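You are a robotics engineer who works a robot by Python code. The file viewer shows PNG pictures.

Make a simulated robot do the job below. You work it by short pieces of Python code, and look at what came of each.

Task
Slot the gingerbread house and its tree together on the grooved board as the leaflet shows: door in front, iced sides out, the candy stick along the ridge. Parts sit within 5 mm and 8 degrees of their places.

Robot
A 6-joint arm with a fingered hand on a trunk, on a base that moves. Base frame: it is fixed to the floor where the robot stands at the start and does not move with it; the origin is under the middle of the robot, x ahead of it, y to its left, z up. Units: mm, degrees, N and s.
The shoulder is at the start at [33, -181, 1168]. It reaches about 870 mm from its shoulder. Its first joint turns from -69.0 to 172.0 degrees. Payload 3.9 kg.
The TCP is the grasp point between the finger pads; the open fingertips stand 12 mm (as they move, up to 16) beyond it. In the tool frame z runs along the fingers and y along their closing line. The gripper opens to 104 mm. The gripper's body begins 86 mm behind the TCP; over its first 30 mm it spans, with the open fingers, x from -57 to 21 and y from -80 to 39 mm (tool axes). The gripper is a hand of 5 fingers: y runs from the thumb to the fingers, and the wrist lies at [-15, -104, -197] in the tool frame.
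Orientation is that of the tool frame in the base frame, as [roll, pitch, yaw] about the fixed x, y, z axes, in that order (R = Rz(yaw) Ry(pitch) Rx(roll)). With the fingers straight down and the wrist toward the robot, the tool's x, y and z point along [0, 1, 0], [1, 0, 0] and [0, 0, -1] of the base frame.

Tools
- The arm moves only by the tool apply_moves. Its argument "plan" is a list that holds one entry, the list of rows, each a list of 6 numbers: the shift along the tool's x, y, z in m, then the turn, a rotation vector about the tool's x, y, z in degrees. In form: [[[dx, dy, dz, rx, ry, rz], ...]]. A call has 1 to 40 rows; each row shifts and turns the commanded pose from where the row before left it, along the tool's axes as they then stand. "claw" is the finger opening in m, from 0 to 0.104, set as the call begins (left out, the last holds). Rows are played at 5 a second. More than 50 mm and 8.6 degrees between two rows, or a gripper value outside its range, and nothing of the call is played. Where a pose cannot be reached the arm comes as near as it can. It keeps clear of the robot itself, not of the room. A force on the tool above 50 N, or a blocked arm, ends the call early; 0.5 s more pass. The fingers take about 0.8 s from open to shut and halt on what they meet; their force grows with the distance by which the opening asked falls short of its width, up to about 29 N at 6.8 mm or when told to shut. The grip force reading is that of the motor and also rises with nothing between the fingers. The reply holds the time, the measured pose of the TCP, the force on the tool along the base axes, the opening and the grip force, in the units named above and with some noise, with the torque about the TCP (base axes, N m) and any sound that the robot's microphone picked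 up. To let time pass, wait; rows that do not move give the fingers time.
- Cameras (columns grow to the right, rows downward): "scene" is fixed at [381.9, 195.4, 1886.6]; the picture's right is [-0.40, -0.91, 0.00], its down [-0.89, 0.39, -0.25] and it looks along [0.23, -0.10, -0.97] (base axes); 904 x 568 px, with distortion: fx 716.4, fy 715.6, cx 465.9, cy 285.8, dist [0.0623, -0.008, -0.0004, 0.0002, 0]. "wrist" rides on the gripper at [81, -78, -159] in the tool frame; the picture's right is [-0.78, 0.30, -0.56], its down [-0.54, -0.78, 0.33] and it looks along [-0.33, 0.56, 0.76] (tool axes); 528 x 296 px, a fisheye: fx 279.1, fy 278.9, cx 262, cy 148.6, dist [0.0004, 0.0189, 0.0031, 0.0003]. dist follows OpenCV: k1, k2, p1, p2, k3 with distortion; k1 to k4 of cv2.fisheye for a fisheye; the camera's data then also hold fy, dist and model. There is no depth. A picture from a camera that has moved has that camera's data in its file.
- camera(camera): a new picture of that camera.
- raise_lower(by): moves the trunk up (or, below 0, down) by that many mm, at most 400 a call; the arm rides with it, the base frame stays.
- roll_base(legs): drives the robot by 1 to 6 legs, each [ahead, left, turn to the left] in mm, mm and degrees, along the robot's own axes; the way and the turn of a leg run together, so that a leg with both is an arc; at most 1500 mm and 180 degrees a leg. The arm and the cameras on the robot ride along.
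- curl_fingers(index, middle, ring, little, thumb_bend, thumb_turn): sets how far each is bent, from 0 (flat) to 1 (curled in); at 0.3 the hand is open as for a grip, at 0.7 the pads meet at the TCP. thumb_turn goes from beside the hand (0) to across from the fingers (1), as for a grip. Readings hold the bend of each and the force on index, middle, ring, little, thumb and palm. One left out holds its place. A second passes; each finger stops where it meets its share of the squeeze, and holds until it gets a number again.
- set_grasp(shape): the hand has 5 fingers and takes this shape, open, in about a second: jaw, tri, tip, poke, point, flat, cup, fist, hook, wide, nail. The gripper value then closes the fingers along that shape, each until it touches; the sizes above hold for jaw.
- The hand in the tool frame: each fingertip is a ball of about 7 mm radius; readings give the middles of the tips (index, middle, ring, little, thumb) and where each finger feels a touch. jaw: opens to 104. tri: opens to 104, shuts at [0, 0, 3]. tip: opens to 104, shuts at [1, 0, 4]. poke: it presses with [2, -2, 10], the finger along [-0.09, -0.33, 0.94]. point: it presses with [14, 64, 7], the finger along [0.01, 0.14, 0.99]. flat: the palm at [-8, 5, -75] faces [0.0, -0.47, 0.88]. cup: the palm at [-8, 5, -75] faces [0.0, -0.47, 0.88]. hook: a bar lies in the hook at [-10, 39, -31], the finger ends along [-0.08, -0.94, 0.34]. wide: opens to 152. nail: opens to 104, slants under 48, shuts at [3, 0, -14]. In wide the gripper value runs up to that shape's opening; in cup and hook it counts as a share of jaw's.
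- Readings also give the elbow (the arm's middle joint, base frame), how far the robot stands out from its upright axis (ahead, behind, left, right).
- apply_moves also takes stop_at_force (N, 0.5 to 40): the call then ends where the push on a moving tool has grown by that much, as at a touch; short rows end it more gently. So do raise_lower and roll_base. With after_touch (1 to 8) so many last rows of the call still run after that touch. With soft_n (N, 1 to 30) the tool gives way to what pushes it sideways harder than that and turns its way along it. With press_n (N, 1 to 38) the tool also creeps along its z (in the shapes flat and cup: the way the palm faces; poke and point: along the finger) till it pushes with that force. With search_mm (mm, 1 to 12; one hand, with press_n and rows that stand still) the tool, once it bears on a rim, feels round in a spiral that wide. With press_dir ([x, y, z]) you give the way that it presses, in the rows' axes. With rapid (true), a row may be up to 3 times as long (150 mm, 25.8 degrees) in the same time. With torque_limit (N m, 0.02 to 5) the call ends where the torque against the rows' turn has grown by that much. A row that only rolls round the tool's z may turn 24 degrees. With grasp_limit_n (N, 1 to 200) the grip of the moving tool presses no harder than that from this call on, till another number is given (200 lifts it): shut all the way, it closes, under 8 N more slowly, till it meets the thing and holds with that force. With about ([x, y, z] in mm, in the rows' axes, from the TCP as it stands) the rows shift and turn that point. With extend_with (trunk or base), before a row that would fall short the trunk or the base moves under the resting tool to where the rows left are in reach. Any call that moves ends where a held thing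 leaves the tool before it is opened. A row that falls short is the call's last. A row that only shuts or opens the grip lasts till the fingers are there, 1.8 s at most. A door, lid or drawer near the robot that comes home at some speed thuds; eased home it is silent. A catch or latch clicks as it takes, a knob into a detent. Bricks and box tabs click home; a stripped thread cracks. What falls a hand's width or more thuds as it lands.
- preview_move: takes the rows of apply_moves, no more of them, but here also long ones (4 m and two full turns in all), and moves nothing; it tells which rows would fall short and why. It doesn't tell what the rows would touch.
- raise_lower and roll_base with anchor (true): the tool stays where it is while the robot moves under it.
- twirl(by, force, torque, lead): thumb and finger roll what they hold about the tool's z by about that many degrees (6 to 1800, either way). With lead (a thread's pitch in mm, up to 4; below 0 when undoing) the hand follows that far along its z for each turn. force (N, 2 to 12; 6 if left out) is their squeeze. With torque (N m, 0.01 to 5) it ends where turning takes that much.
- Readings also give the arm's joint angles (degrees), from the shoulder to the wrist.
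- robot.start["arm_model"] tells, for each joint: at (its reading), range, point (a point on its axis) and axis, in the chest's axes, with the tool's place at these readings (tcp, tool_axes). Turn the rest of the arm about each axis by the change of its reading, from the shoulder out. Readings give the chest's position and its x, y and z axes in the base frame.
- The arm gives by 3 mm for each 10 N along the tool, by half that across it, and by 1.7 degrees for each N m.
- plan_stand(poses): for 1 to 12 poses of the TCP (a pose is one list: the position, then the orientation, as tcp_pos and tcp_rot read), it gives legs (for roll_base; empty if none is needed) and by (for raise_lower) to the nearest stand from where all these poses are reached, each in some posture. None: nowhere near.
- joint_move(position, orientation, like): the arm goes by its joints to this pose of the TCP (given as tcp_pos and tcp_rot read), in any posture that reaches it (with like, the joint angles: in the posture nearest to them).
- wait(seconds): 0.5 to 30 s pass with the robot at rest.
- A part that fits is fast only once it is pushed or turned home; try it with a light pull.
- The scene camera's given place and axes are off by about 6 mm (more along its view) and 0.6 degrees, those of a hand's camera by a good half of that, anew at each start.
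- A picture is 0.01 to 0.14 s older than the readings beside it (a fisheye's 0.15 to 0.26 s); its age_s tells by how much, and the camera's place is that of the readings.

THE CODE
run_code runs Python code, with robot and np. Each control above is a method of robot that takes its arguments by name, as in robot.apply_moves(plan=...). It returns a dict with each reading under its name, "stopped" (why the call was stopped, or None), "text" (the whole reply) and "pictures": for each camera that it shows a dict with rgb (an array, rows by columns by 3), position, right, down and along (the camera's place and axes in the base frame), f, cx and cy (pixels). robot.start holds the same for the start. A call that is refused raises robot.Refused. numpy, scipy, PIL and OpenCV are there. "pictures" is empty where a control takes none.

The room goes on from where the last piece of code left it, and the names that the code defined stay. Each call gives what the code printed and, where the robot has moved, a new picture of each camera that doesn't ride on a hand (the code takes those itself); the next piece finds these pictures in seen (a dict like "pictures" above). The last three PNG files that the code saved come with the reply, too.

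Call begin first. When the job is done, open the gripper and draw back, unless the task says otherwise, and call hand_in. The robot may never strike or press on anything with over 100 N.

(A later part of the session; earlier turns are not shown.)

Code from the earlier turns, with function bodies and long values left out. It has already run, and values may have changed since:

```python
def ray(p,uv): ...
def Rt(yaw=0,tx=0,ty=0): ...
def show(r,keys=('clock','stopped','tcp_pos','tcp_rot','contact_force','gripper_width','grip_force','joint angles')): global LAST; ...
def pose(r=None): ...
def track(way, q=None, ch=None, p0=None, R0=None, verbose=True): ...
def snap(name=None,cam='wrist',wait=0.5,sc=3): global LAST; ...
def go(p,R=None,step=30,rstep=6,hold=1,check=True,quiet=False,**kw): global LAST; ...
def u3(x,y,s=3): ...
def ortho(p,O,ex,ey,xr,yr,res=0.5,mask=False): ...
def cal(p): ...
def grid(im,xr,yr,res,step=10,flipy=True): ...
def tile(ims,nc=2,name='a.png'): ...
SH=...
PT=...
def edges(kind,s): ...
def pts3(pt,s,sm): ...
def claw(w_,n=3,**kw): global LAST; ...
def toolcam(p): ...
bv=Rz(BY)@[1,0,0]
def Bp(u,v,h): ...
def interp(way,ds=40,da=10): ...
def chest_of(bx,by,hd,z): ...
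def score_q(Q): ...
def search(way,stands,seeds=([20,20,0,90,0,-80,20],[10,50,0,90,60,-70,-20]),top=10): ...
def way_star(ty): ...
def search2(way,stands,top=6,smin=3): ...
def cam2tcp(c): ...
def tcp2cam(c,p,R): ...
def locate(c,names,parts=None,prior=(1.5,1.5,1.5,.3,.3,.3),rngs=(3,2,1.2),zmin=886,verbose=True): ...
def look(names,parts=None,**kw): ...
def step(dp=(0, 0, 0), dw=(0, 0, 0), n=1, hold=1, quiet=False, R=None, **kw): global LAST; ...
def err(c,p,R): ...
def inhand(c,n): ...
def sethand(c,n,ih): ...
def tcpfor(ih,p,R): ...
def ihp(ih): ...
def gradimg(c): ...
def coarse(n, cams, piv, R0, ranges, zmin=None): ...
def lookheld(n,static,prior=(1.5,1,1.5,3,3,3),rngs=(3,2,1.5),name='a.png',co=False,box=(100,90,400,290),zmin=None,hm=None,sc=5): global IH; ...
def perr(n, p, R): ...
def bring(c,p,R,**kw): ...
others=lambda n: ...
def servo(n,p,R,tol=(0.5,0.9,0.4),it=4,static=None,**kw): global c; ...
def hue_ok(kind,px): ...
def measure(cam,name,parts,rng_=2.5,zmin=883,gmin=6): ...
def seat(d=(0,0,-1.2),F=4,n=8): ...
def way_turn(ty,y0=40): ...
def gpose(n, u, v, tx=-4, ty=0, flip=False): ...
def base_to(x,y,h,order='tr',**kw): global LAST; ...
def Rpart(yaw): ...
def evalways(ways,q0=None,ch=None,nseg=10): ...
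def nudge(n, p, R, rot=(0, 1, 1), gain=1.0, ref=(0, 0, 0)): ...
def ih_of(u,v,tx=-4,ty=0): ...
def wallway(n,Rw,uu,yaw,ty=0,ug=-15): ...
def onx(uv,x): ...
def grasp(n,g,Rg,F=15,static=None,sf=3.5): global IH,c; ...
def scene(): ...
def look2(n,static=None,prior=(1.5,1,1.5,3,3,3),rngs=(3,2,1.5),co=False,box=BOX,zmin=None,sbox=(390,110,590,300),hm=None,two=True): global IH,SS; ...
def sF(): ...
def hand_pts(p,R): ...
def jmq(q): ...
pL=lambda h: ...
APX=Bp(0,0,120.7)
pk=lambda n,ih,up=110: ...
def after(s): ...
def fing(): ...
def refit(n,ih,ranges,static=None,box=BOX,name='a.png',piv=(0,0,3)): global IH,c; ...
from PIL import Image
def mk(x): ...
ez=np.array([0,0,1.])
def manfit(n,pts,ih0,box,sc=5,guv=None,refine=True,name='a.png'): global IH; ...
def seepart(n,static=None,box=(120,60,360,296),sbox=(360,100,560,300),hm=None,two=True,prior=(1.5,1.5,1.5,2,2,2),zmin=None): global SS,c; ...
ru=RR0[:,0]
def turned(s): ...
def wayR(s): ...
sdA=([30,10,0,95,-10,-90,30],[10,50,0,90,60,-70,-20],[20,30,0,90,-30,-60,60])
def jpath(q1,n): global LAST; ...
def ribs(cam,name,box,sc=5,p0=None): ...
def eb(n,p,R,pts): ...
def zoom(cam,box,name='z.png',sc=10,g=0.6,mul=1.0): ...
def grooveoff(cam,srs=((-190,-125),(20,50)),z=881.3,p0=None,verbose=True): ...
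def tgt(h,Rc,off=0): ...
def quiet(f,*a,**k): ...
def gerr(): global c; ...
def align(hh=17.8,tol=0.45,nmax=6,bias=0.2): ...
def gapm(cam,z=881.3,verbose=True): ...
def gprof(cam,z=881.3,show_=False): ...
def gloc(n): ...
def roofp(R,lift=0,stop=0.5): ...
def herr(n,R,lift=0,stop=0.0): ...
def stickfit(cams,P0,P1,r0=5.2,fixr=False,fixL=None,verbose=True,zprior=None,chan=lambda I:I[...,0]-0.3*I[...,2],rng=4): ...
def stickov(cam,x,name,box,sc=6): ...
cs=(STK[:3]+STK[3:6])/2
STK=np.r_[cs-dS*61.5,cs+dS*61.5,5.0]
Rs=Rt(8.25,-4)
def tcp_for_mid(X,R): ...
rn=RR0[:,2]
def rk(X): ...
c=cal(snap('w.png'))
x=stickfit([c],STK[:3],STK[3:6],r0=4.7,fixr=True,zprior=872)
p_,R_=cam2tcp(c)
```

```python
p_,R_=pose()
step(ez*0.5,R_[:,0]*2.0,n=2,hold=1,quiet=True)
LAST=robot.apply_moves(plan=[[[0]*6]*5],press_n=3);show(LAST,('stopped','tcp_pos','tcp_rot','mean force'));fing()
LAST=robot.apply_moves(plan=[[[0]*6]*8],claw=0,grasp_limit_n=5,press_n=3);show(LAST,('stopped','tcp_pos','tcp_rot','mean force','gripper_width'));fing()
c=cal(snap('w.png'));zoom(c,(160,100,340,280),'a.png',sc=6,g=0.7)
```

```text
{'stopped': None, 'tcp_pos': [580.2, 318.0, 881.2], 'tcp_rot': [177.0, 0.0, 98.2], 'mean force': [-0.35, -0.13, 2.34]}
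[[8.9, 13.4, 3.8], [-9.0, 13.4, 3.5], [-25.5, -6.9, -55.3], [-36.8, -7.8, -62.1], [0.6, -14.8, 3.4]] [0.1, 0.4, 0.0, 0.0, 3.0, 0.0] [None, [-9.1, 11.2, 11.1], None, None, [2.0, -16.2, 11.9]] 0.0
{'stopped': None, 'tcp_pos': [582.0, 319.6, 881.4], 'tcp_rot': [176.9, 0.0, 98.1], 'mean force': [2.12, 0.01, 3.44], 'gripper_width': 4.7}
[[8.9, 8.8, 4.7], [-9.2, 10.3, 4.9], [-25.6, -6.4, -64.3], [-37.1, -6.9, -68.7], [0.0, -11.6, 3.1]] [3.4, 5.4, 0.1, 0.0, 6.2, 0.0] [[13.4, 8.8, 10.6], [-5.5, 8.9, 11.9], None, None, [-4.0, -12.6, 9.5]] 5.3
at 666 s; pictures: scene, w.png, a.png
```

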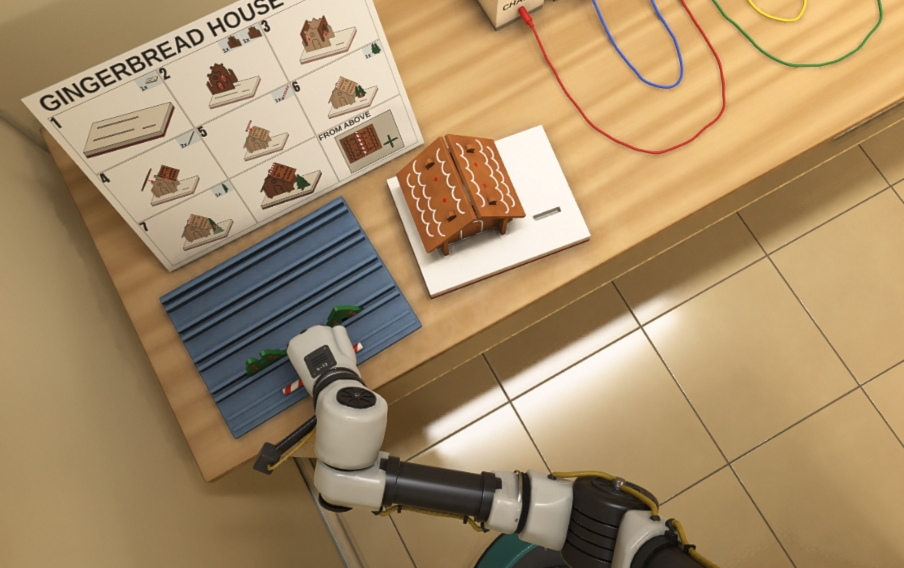

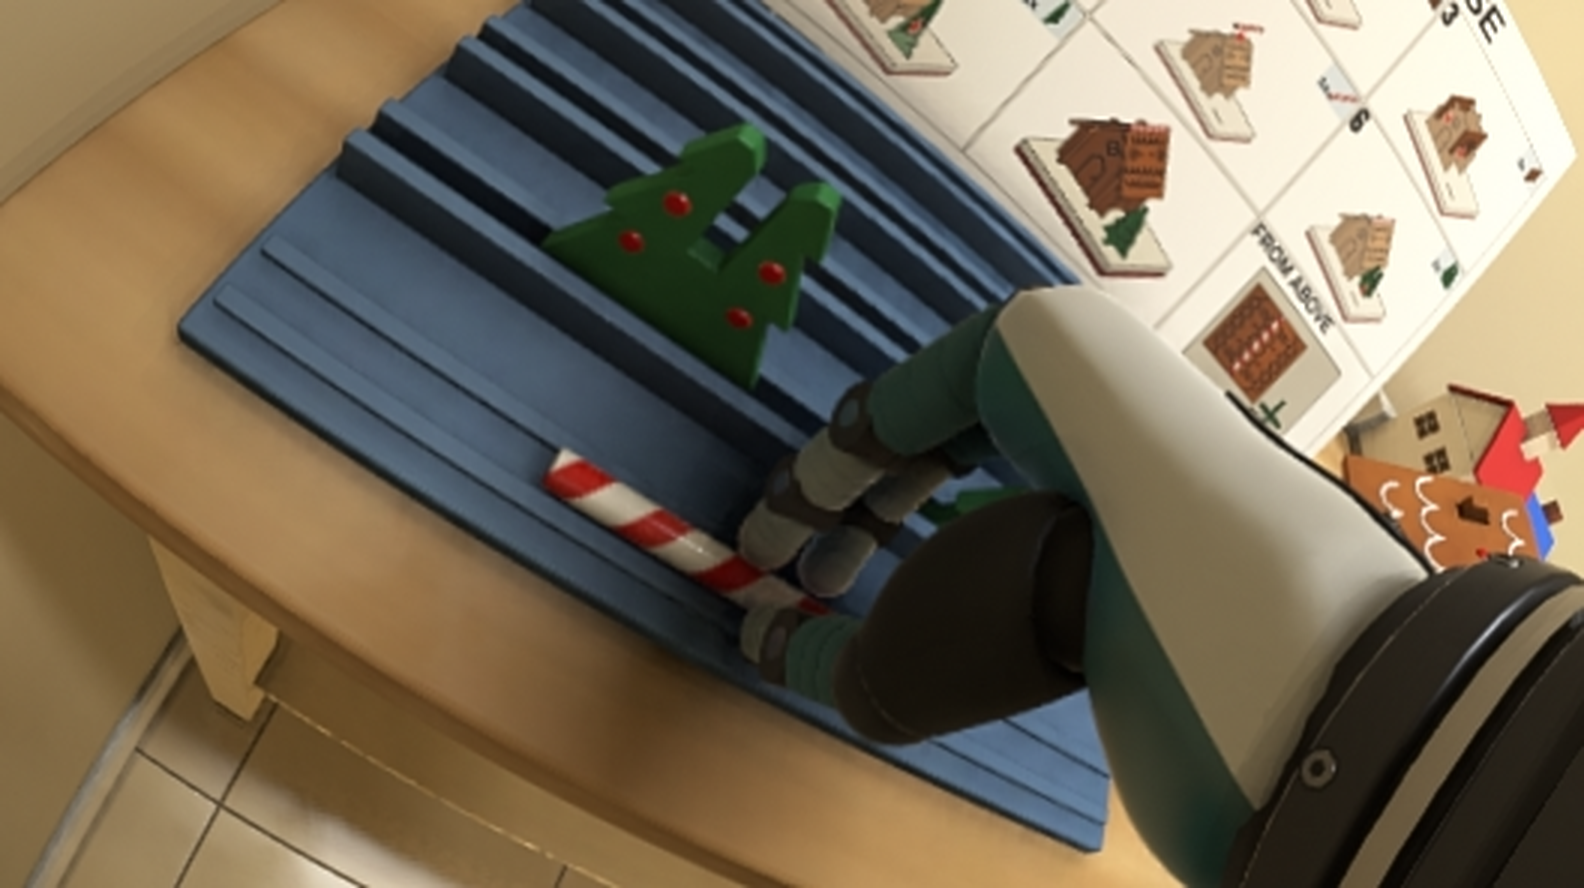

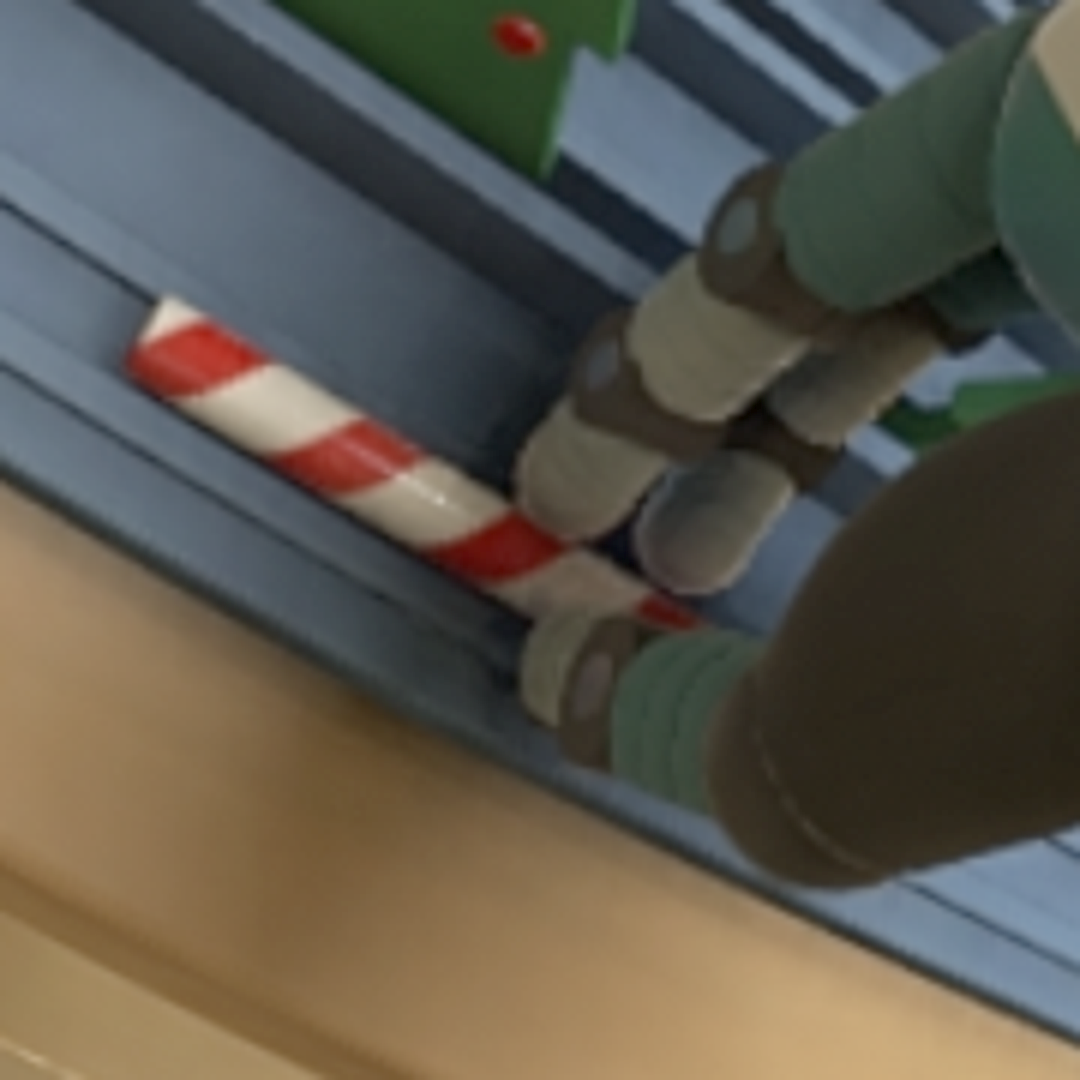

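```python
def stickin(cam,x0t):
    # stick pose in the tool frame, from the wrist picture, kept midway between the tips
    p_,R_=cam2tcp(cam);a=p_+R_@x0t[0];b=p_+R_@x0t[1]
    x=stickfit([cam],a,b,r0=4.75,fixr=True,verbose=False);return np.array([R_.T@(x[:3]-p_),R_.T@(x[3:6]-p_)]),x
ST=np.array([[61.5,-1,9.],[-61.5,-1,9]])
r=step(ez*7,n=3,hold=2);fing()
ims=[]
for i in range(3):
    c=cal(snap());st,x=stickin(c,ST);print(st.round(1).tolist(),LAST['gripper_width']);fing()
    ims.append(np.array(Image.fromarray(c['rgb']).crop((170,130,300,240)).resize((780,660),Image.BICUBIC)))
    if i<2: LAST=robot.wait(seconds=5)
tile(ims,nc=2,name='a.png')
```

```text
{'stopped': 'stopped in row 5: the held thing left the tool; the commanded pose is now the measured one', 'tcp_pos': [580.3, 318.1, 887.5], 'tcp_rot': [177.0, 0.0, 98.1], 'contact_force': [0.0, 0.0, -0.2], 'mean force': [0.01, 0.47, -0.08], 'gripper_width': 0.1, 'grip_force': 5.2}
[[8.7, 3.4, 4.2], [-9.2, 4.7, 3.9], [-25.2, -6.0, -54.6], [-35.5, -8.5, -61.4], [-0.5, -7.1, 3.5]] [0.1, 0.1, 0.0, 0.0, 0.9, 0.0] [None, None, None, None, [-0.5, -2.0, 6.1]] 5.2
[[61.5, -4.7, 11.5], [-61.5, -6.0, 9.3]] 0.1
[[8.7, 3.3, 3.5], [-7.6, 3.1, 2.8], [-24.7, -6.4, -60.1], [-36.2, -8.9, -66.2], [0.1, -5.2, 2.2]] [0.0, 0.0, 0.0, 0.1, 0.1, 0.0] None 5.2
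[[61.5, -4.3, 12.3], [-61.5, -6.0, 9.4]] 0.1
[[8.7, 3.3, 3.5], [-7.6, 3.1, 2.8], [-24.9, -5.4, -64.6], [-37.0, -5.4, -69.4], [0.1, -5.2, 2.2]] [0.0, 0.0, 0.0, 0.1, 0.0, 0.1] None 5.3
[[61.5, -4.6, 11.6], [-61.5, -6.0, 9.3]] 0.1
[[8.7, 3.3, 3.5], [-7.6, 3.1, 2.8], [-24.9, -5.4, -64.6], [-37.0, -5.4, -69.4], [0.1, -5.2, 2.2]] [0.0, 0.0, 0.1, 0.1, 0.0, 0.0] None 4.6
at 679 s; pictures: scene, a.png
```

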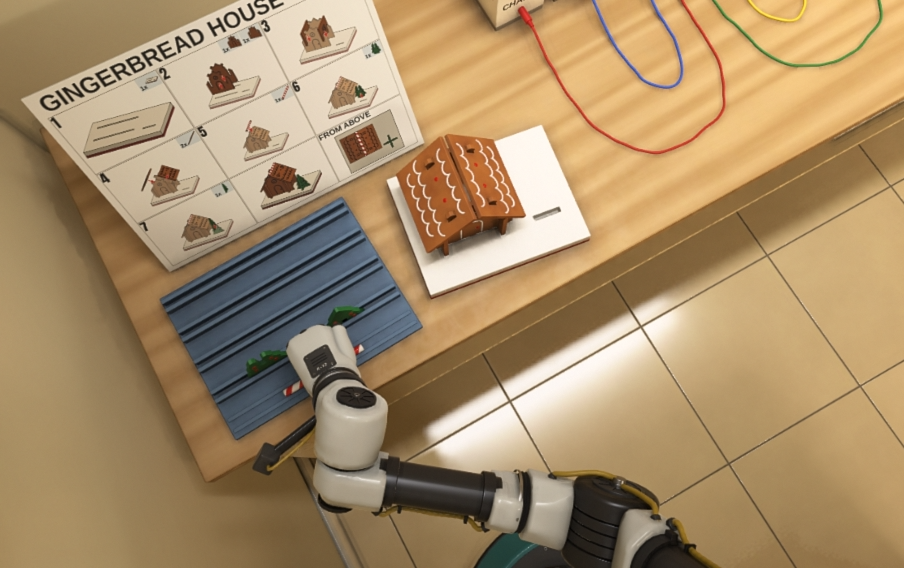

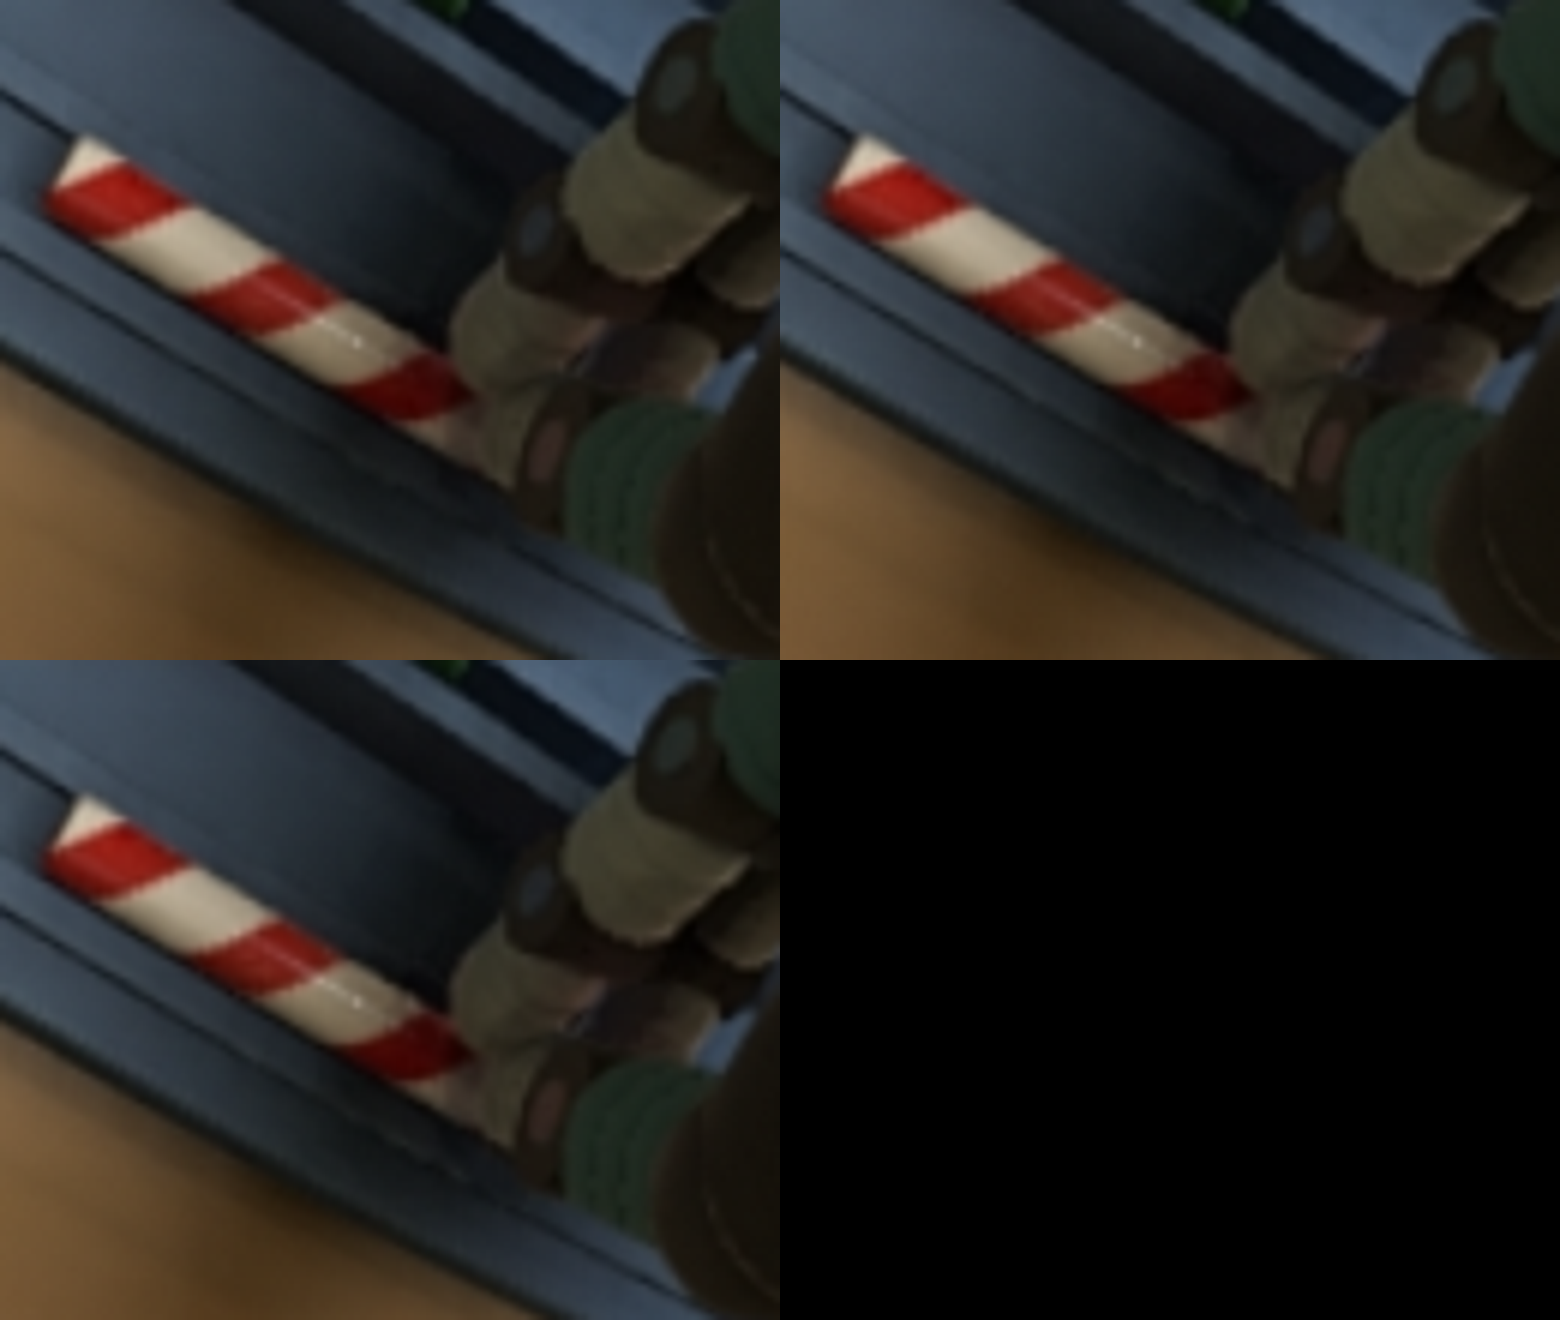

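```python
step(ez*30,n=3,hold=0,quiet=True)
step(ez*110+rn*25,n=5,hold=1,quiet=True)
def curl(**k):
    global LAST
    LAST=robot.curl_fingers(**k);t=np.array(LAST['fingertips'],float);print(k,'| bend',LAST['bend'],'idx',t[0],'thumb',t[4],'gap %.1f'%(np.linalg.norm(t[0]-t[4])-14),'F',LAST['finger forces'],LAST['touch'],LAST['stopped']);return LAST
LAST=robot.set_grasp(shape='wide');print(LAST['bend'],LAST['fingertips'])
for w_ in (135,120):
    claw(w_,n=4);print(LAST['bend'])
curl(middle=1,ring=1,little=1);print(LAST['fingertips'])
for b_ in (0.15,0.2,0.25,0.3):
    curl(index=b_,thumb_bend=b_)
curl(index=0.22,thumb_bend=0.22)
c=cal(snap('w.png'))
```

```text
[0.16, 0.17, 0.17, 0.18, 0.0, 1.0] [[7.8, 79.5, -12.8], [-10.8, 81.6, -12.2], [-27.9, 77.5, -12.8], [-44.3, 67.1, -27.5], [-1.0, -79.6, -12.2]]
w 133.6 F 0.1 [0.0, 0.0, 0.0, 0.2, 0.0, 0.1] [[6.2, 74.1, -7.0], [-11.2, 74.8, -7.1], [-27.9, 74.3, -10.5], [-44.4, 70.6, -29.5], [-0.6, -74.8, -8.1]] [-0.1, 0.2, -0.3] None
[0.21, 0.21, 0.19, 0.1, 0.0, 1.0]
w 118.6 F 0.0 [0.0, 0.1, 0.0, 0.0, 0.0, 0.1] [[5.9, 66.2, -1.7], [-10.2, 66.6, -0.7], [-27.3, 67.4, -5.6], [-44.4, 63.3, -25.1], [0.7, -67.9, -3.5]] [0.5, 0.2, 0.5] None
[0.26, 0.26, 0.25, 0.21, 0.06, 0.98]
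Traceback (most recent call last):
  File "code158", line 9, in <module>
    curl(middle=1,ring=1,little=1);print(LAST['fingertips'])
    ~~~~^^^^^^^^^^^^^^^^^^^^^^^^^^
  File "code158", line 5, in curl
    LAST=robot.curl_fingers(**k);t=np.array(LAST['fingertips'],float);print(k,'| bend',LAST['bend'],'idx',t[0],'thumb',t[4],'gap %.1f'%(np.linalg.norm(t[0]-t[4])-14),'F',LAST['finger forces'],LAST['touch'],LAST['stopped']);return LAST
                                                                                                                                                                                                ~~~~^^^^^^^^^
KeyError: 'touch'
at 686 s; pictures: scene
```

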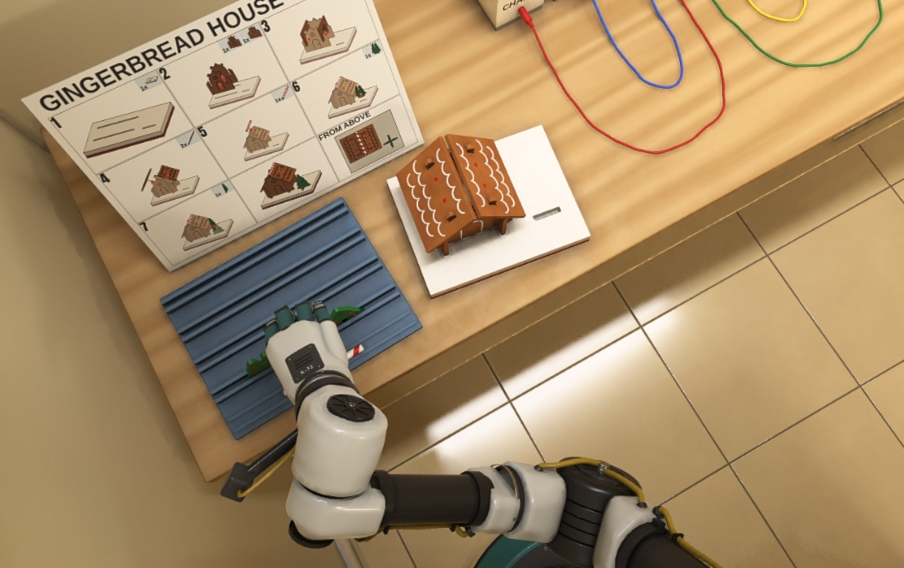

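```python
def curl(**k):
    global LAST
    LAST=robot.curl_fingers(**k);t=np.array(LAST['fingertips'],float);print(k,'| bend',LAST['bend'],'idx',t[0],'thumb',t[4],'gap %.1f'%(np.linalg.norm(t[0]-t[4])-14),'F',LAST['finger forces'],LAST.get('touch'),LAST['stopped']);return LAST
print(LAST['bend'],LAST['fingertips'])
c=cal(snap('w.png'))
for a_,b_ in ((0.25,0.05),(0.2,0.0),(0.2,0.1),(0.2,0.2)):
    curl(index=a_,thumb_bend=b_)
c=cal(snap('a.png'))
```

```text
[0.26, 0.35, 0.35, 0.33, 0.06, 0.97] [[5.9, 66.2, -1.7], [-10.9, 53.7, 2.7], [-33.5, 52.8, -0.9], [-47.9, 54.9, -18.6], [0.2, -66.3, -2.4]]
{'index': 0.25, 'thumb_bend': 0.05} | bend [0.27, 0.55, 0.53, 0.5, 0.03, 0.98] idx [ 7.5 63.2 -1.2] thumb [ -0.8 -72.4  -4.2] gap 121.9 F [0.0, 0.0, 0.1, 0.0, 0.0, 0.1] None None
{'index': 0.2, 'thumb_bend': 0.0} | bend [0.25, 0.7, 0.68, 0.61, 0.15, 0.98] idx [ 8.3 67.6 -2.8] thumb [ -1.5 -71.5  -4.2] gap 125.5 F [0.0, 0.1, 0.1, 0.0, 0.0, 0.0] None None
{'index': 0.2, 'thumb_bend': 0.1} | bend [0.25, 0.77, 0.75, 0.72, 0.2, 0.98] idx [ 8.3 67.6 -2.8] thumb [ -0.8 -71.1  -3.7] gap 125.0 F [0.1, 0.0, 0.0, 0.0, 0.1, 0.0] None None
{'index': 0.2, 'thumb_bend': 0.2} | bend [0.25, 0.82, 0.8, 0.76, 0.26, 0.97] idx [ 8.3 67.6 -2.8] thumb [  0.3 -66.7  -1.1] gap 120.5 F [0.1, 0.0, 0.0, 0.0, 0.1, 0.1] None None
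at 693 s; pictures: scene, w.png, a.png
```

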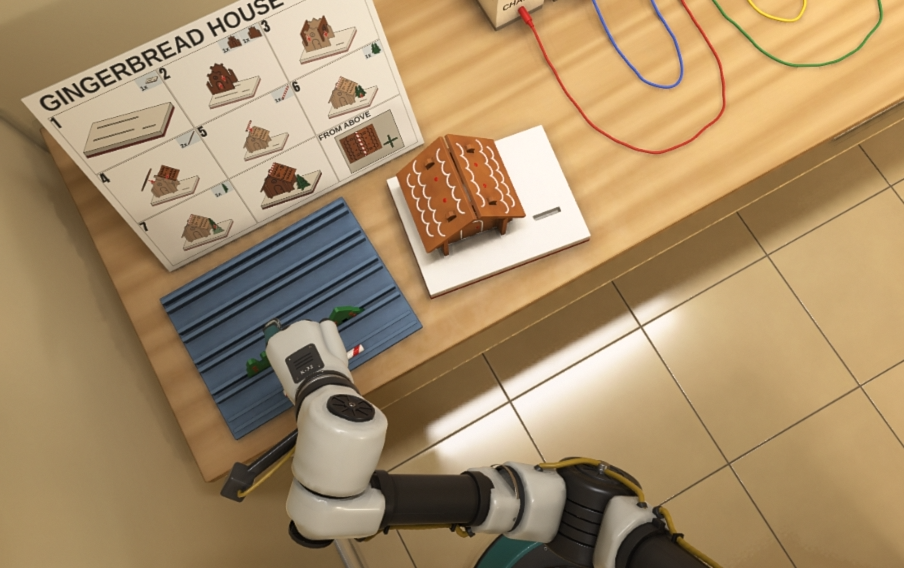

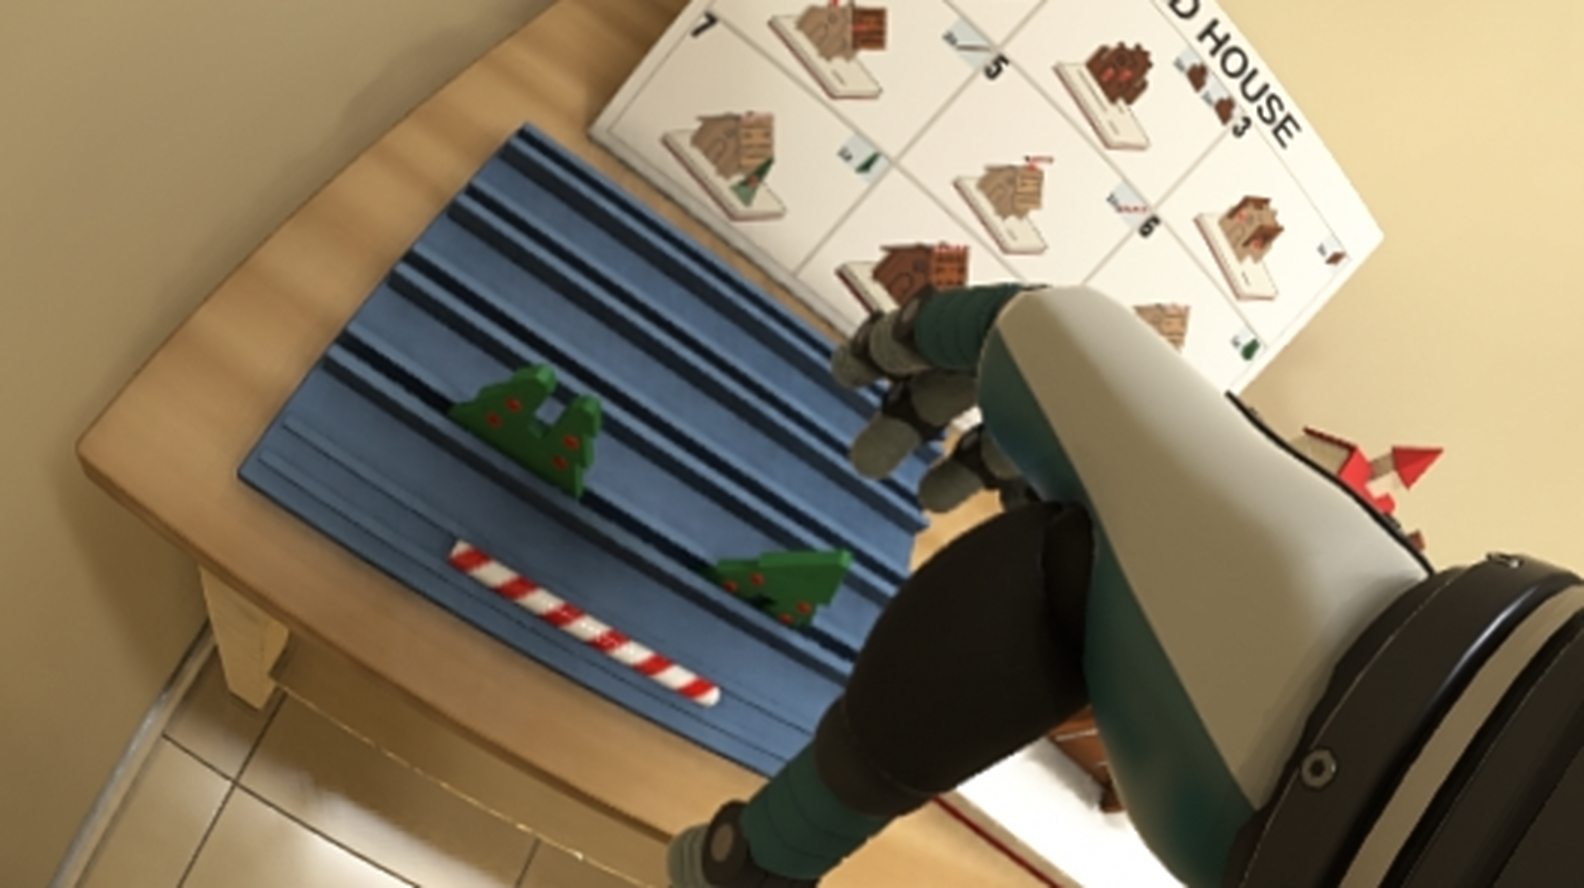

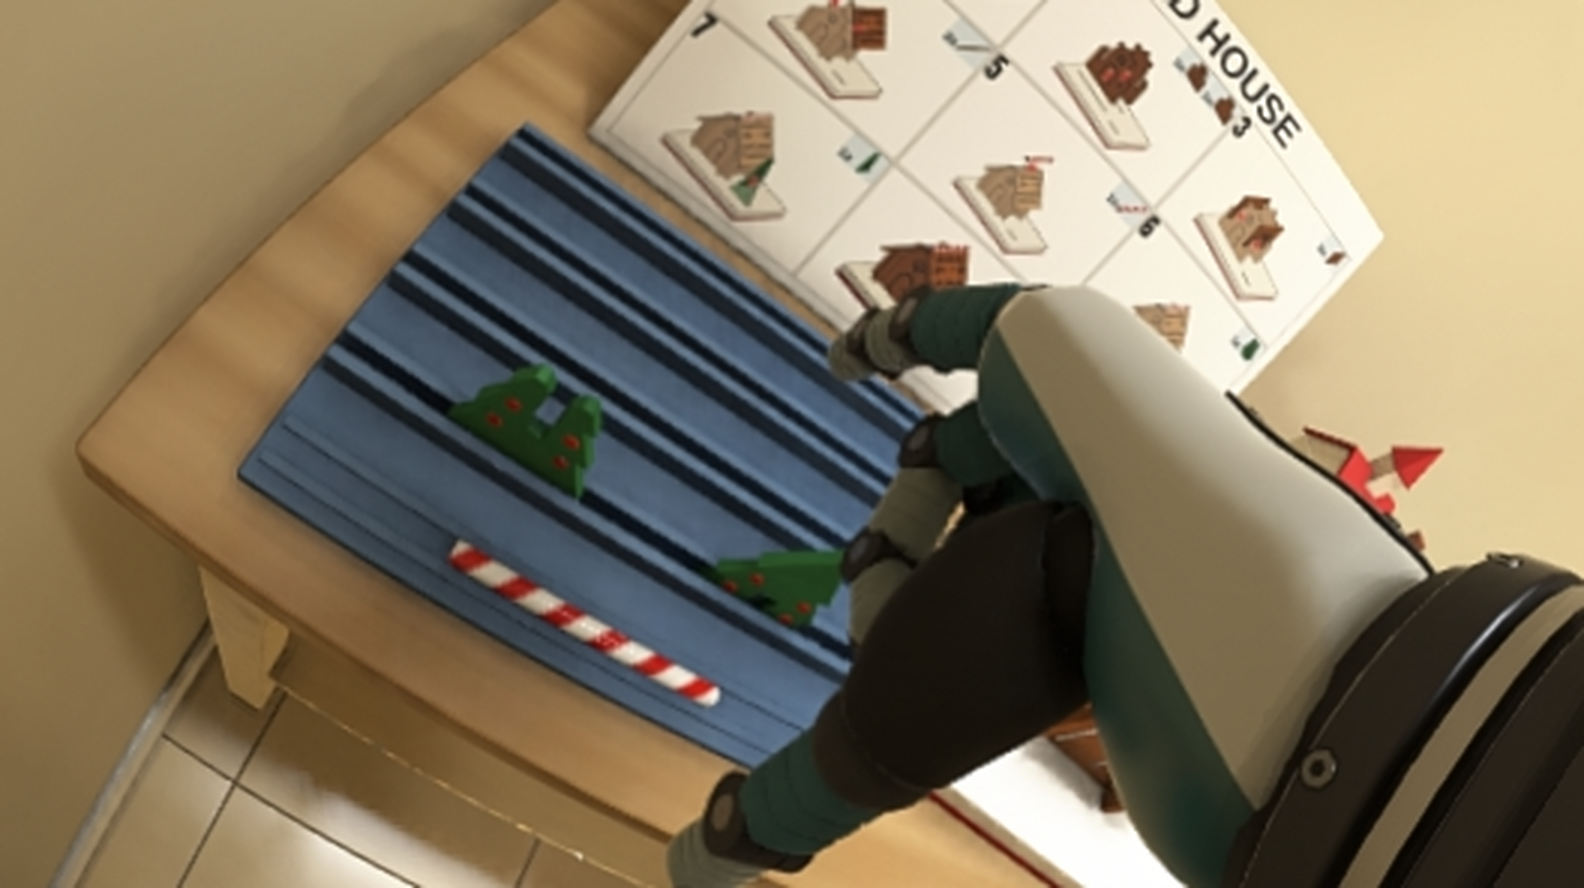

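```python
p_,R_=cam2tcp(c)
for nm,uv,x in (('idx DIP',(862,332),16),('idx PIP',(905,312),17),('thumb IP',(728,803),9)):
    d=R_.T@np.ravel(ray(c,u3(*uv)));o=R_.T@(c['position']-p_);print(nm,o+d*(x-o[0])/d[0])
print(SH['board'])
SS=scene()
# top view in the stick's axes: right = along the stick, down = toward the robot
im=grid(ortho(SS,np.array([cs[0],cs[1],867.]),ru,rn,(40,240),(-80,60),0.16),(40,240),(-80,60),0.16);Image.fromarray(np.array(im)).save('a.png')
E=edges('board',SH['board']);print([rk(PT['board']['p']+PT['board']['R']@np.r_[e[0],0]).tolist() for e in E[:4]])
```

```text
idx DIP [ 16.    59.08 -19.78]
idx PIP [ 17.    52.66 -39.5 ]
thumb IP [  9.   -57.32 -19.95]
{'l': np.float64(-86.9650643916913), 'r': np.float64(161.94051535998148), 'f': np.float64(-106.11216312329859), 'b': np.float64(82.37709086465117), 'gd': np.float64(39.853859223489145), 'gl': np.float64(130.29667239146067), 'gw': np.float64(8.920245527013542), 'tu': np.float64(115.15862897588678), 'tv': np.float64(-52.11060811045424), 'tl': np.float64(42.5180429014073), 't': 0}
[[425.9, 37.7, 883.2], [461.4, -147.4, 883.0], [217.0, -194.3, 883.2], [181.5, -9.2, 883.5]]
at 693 s; pictures: a.png
```

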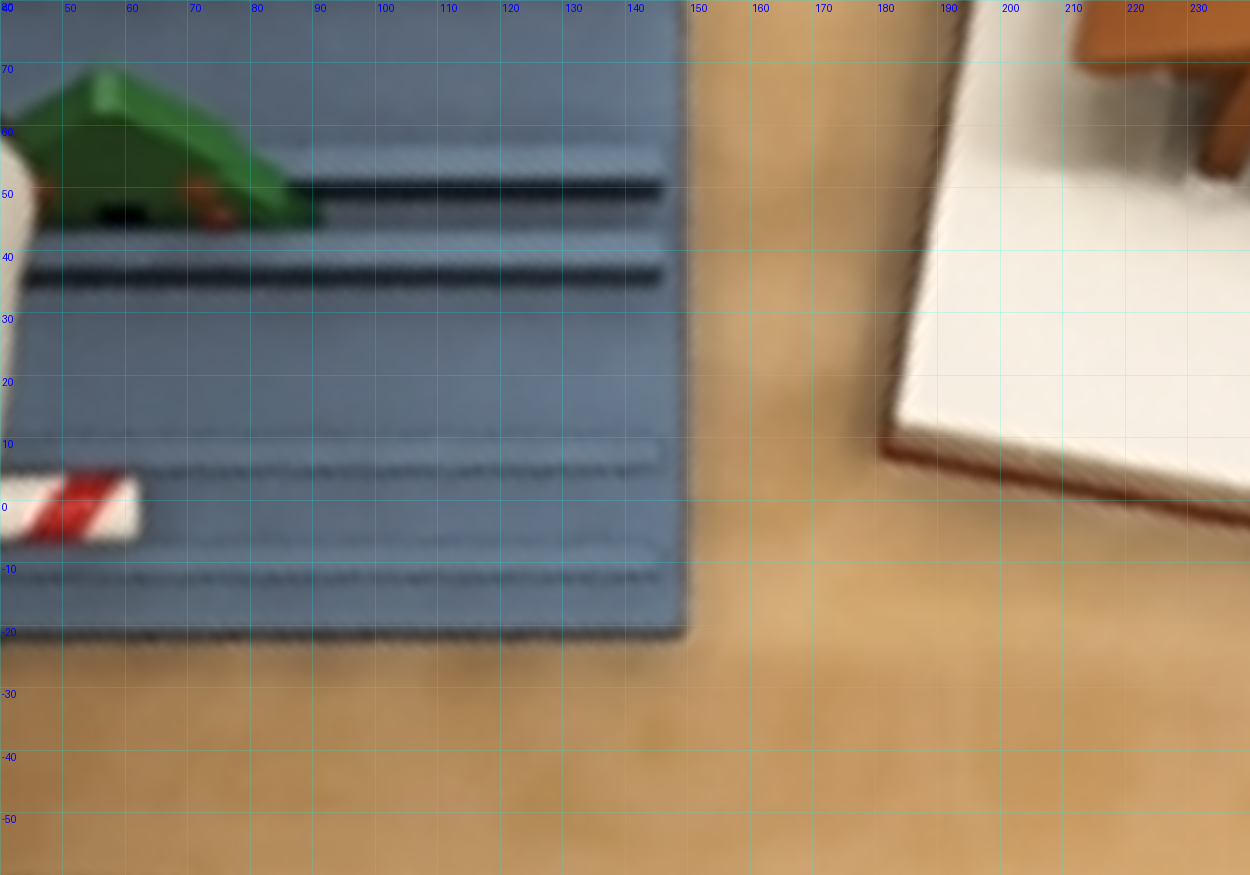

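```python
def S(s,t=0,z=872.3): return np.array([cs[0],cs[1],0])+ru*s-rn*t+ez*z
for nm,X in (('eave corner',PT['roofL']['p']+PT['roofL']['R']@[61.5,0,3.3]),('ridge front',APX-bv*61.5),('wall end',Bp(-47,-60,70))): print(nm,rk(X))
Rpk=Rt(8.25,-19);ball=np.array([2.6,0.3,3.4])
wayK=[(S(-74,-1,960)-Rpk@ball,Rpk),(S(-74,-1,875)-Rpk@ball,Rpk),(S(66,-1,875)-Rpk@ball,Rpk),(S(66,-1,960)-Rpk@ball,Rpk)]
Rs=Rt(8.25,-10)
wayQ=[(S(160,-1,960),Rs),(S(160,-1,875),Rs)]
track(wayK+wayQ)
stands=[(x,y,h,z) for x in (-80,-50,-20) for y in (0,50,100) for h in (48,54,60,66) for z in (1323,)]
rK=search(wayK+wayQ,stands,seeds=sdA,top=6)
LAST=robot.apply_moves(plan=[[[0]*6]],grasp_limit_n=14)
LAST=robot.set_grasp(shape='poke');LAST=robot.wait(seconds=1);print(LAST['bend'],LAST['fingertips'])
```

```text
eave corner [202.9 -50.2 939.6]
ridge front [ 275.3  -37.  1004. ]
wall end [229.4 -47.2 953.3]
[567.68 389.65 963.11] margin 28 err 0.0 [ 23.   8.  81. -36. -67.  55.]
[567.68 389.65 878.11] margin 31 err 0.0 [ 21.   8.  67. -42. -55.  67.]
[587.63 251.08 878.11] margin 33 err 0.0 [  0.  24.  88. -26. -57.  68.]
[587.63 251.08 963.11] margin 42 err 0.0 [  1.  30. 102. -18. -71.  61.]
[602.02 160.81 960.  ] margin 35 err 0.0 [-23.  64. 109.   9. -66.  86.]
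[602.02 160.81 875.  ] margin 39 err 0.0 [-13.  43.  95.  -3. -59.  73.]
(-80, 100, 60, 1323) 18.5 [ 24.   9.  78. -35. -66.  55.] [-11.  42.  92.  -2. -57.  70.]
(-80, 0, 66, 1323) 18.3 [ 35.   9.  59. -41. -63.  63.] [ -0.  35.  86.  -7. -63.  68.]
(-80, 50, 66, 1323) 17.5 [ 27.  13.  72. -35. -67.  60.] [-12.  44.  92.  -3. -60.  76.]
(-50, 0, 66, 1323) 15.7 [ 32.   6.  65. -43. -66.  63.] [ -4.  33.  91. -10. -66.  69.]
(-50, 100, 60, 1323) 15.7 [ 21.   6.  83. -38. -68.  54.] [-15.  41.  98.  -5. -60.  73.]
(-80, 50, 60, 1323) 15.2 [ 32.   5.  66. -40. -63.  58.] [ -0.  33.  87.  -7. -60.  62.]
[0.71, 0.93, 0.95, 0.96, 1.0, 1.0] [[2.3, 1.5, 2.8], [-8.7, -3.3, -47.0], [-25.2, -8.2, -55.1], [-38.2, -8.5, -61.0], [6.1, -3.2, -41.4]]
at 696 s; pictures: scene
```

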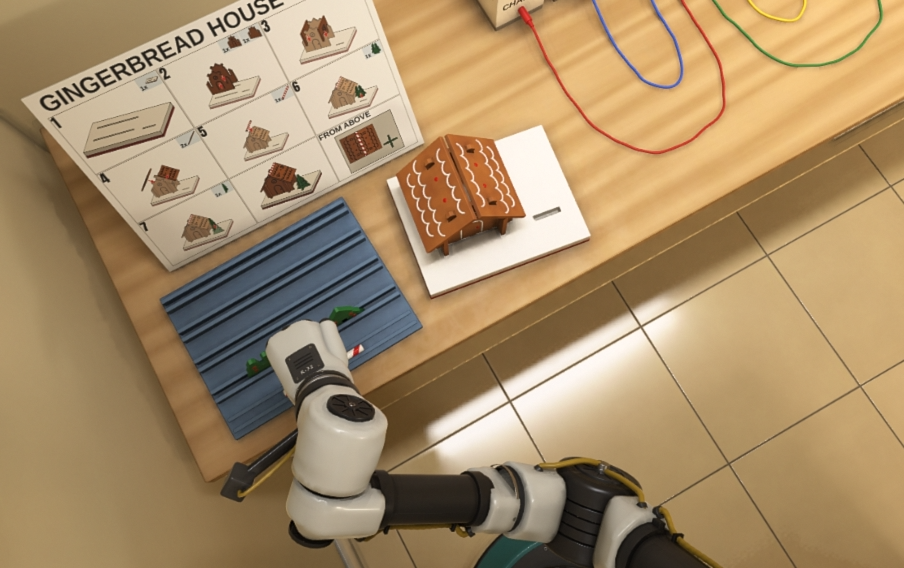

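```python
import inspect
print(pose())
print(wayK)
print(ball, Rpk, STK)
```

```text
(array([ 556.3,  315.7, 1027.2]), array([[-0.14,  0.99,  0.05],
       [ 0.99,  0.14,  0.01],
       [ 0.  ,  0.05, -1.  ]]))
[(array([567.68, 389.65, 963.11]), array([[-0.14,  0.94,  0.32],
       [ 0.99,  0.14,  0.05],
       [ 0.  ,  0.33, -0.95]])), (array([567.68, 389.65, 878.11]), array([[-0.14,  0.94,  0.32],
       [ 0.99,  0.14,  0.05],
       [ 0.  ,  0.33, -0.95]])), (array([587.63, 251.08, 878.11]), array([[-0.14,  0.94,  0.32],
       [ 0.99,  0.14,  0.05],
       [ 0.  ,  0.33, -0.95]])), (array([587.63, 251.08, 963.11]), array([[-0.14,  0.94,  0.32],
       [ 0.99,  0.14,  0.05],
       [ 0.  ,  0.33, -0.95]]))]
[2.6 0.3 3.4] [[-0.14  0.94  0.32]
 [ 0.99  0.14  0.05]
 [ 0.    0.33 -0.95]] [571.38 380.19 872.09 589.05 258.46 872.06   5.  ]
at 696 s; pictures: none, as the robot has not moved
```

```python
SS=scene()
Image.fromarray(SS['rgb']).resize((1808,1136),Image.LANCZOS).save('sc.png')
c=cal(snap('w.png'))
print(LAST['text'])
```

```text
clock: 696.7
tcp_pos: [556.3, 315.7, 1027.2]
tcp_rot: [177.1, 0.0, 98.2]
contact_force: [-0.2, -1.3, 0.3]
mean force: [0.07, 0.02, -0.11]
moment: [-0.01, -0.01, -0.02]
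gripper_width: 0.0
grip_force: 0.1
shape: poke
bend: [0.71, 0.93, 0.95, 0.96, 1.0, 1.0]
finger forces: [0.0, 0.0, 0.1, 0.1, 0.0, 0.1]
fingertips: [[2.3, 1.5, 2.8], [-8.7, -3.3, -47.0], [-25.2, -8.2, -55.1], [-38.2, -8.5, -61.0], [6.1, -3.2, -41.4]]
joint angles: [22.6, 21.5, 0.0, 101.3, -9.3, -96.9, 45.3]
elbow: [277.4, 81.4, 1049.2]
trunk travel left (down, up): [-426.0, 31.0]
robot x, y, heading: [-63.3, 98.8, 60.5]
stands out: [533.0, 316.0, 284.0, 482.0]
chest position: [-74.8, 71.6, 1323.6]
chest axes: [[0.4944, 0.8692, -0.0041], [-0.8692, 0.4944, 0.0029], [0.0046, 0.0021, 1.0]]
at 697 s; pictures: scene, sc.png, w.png
```

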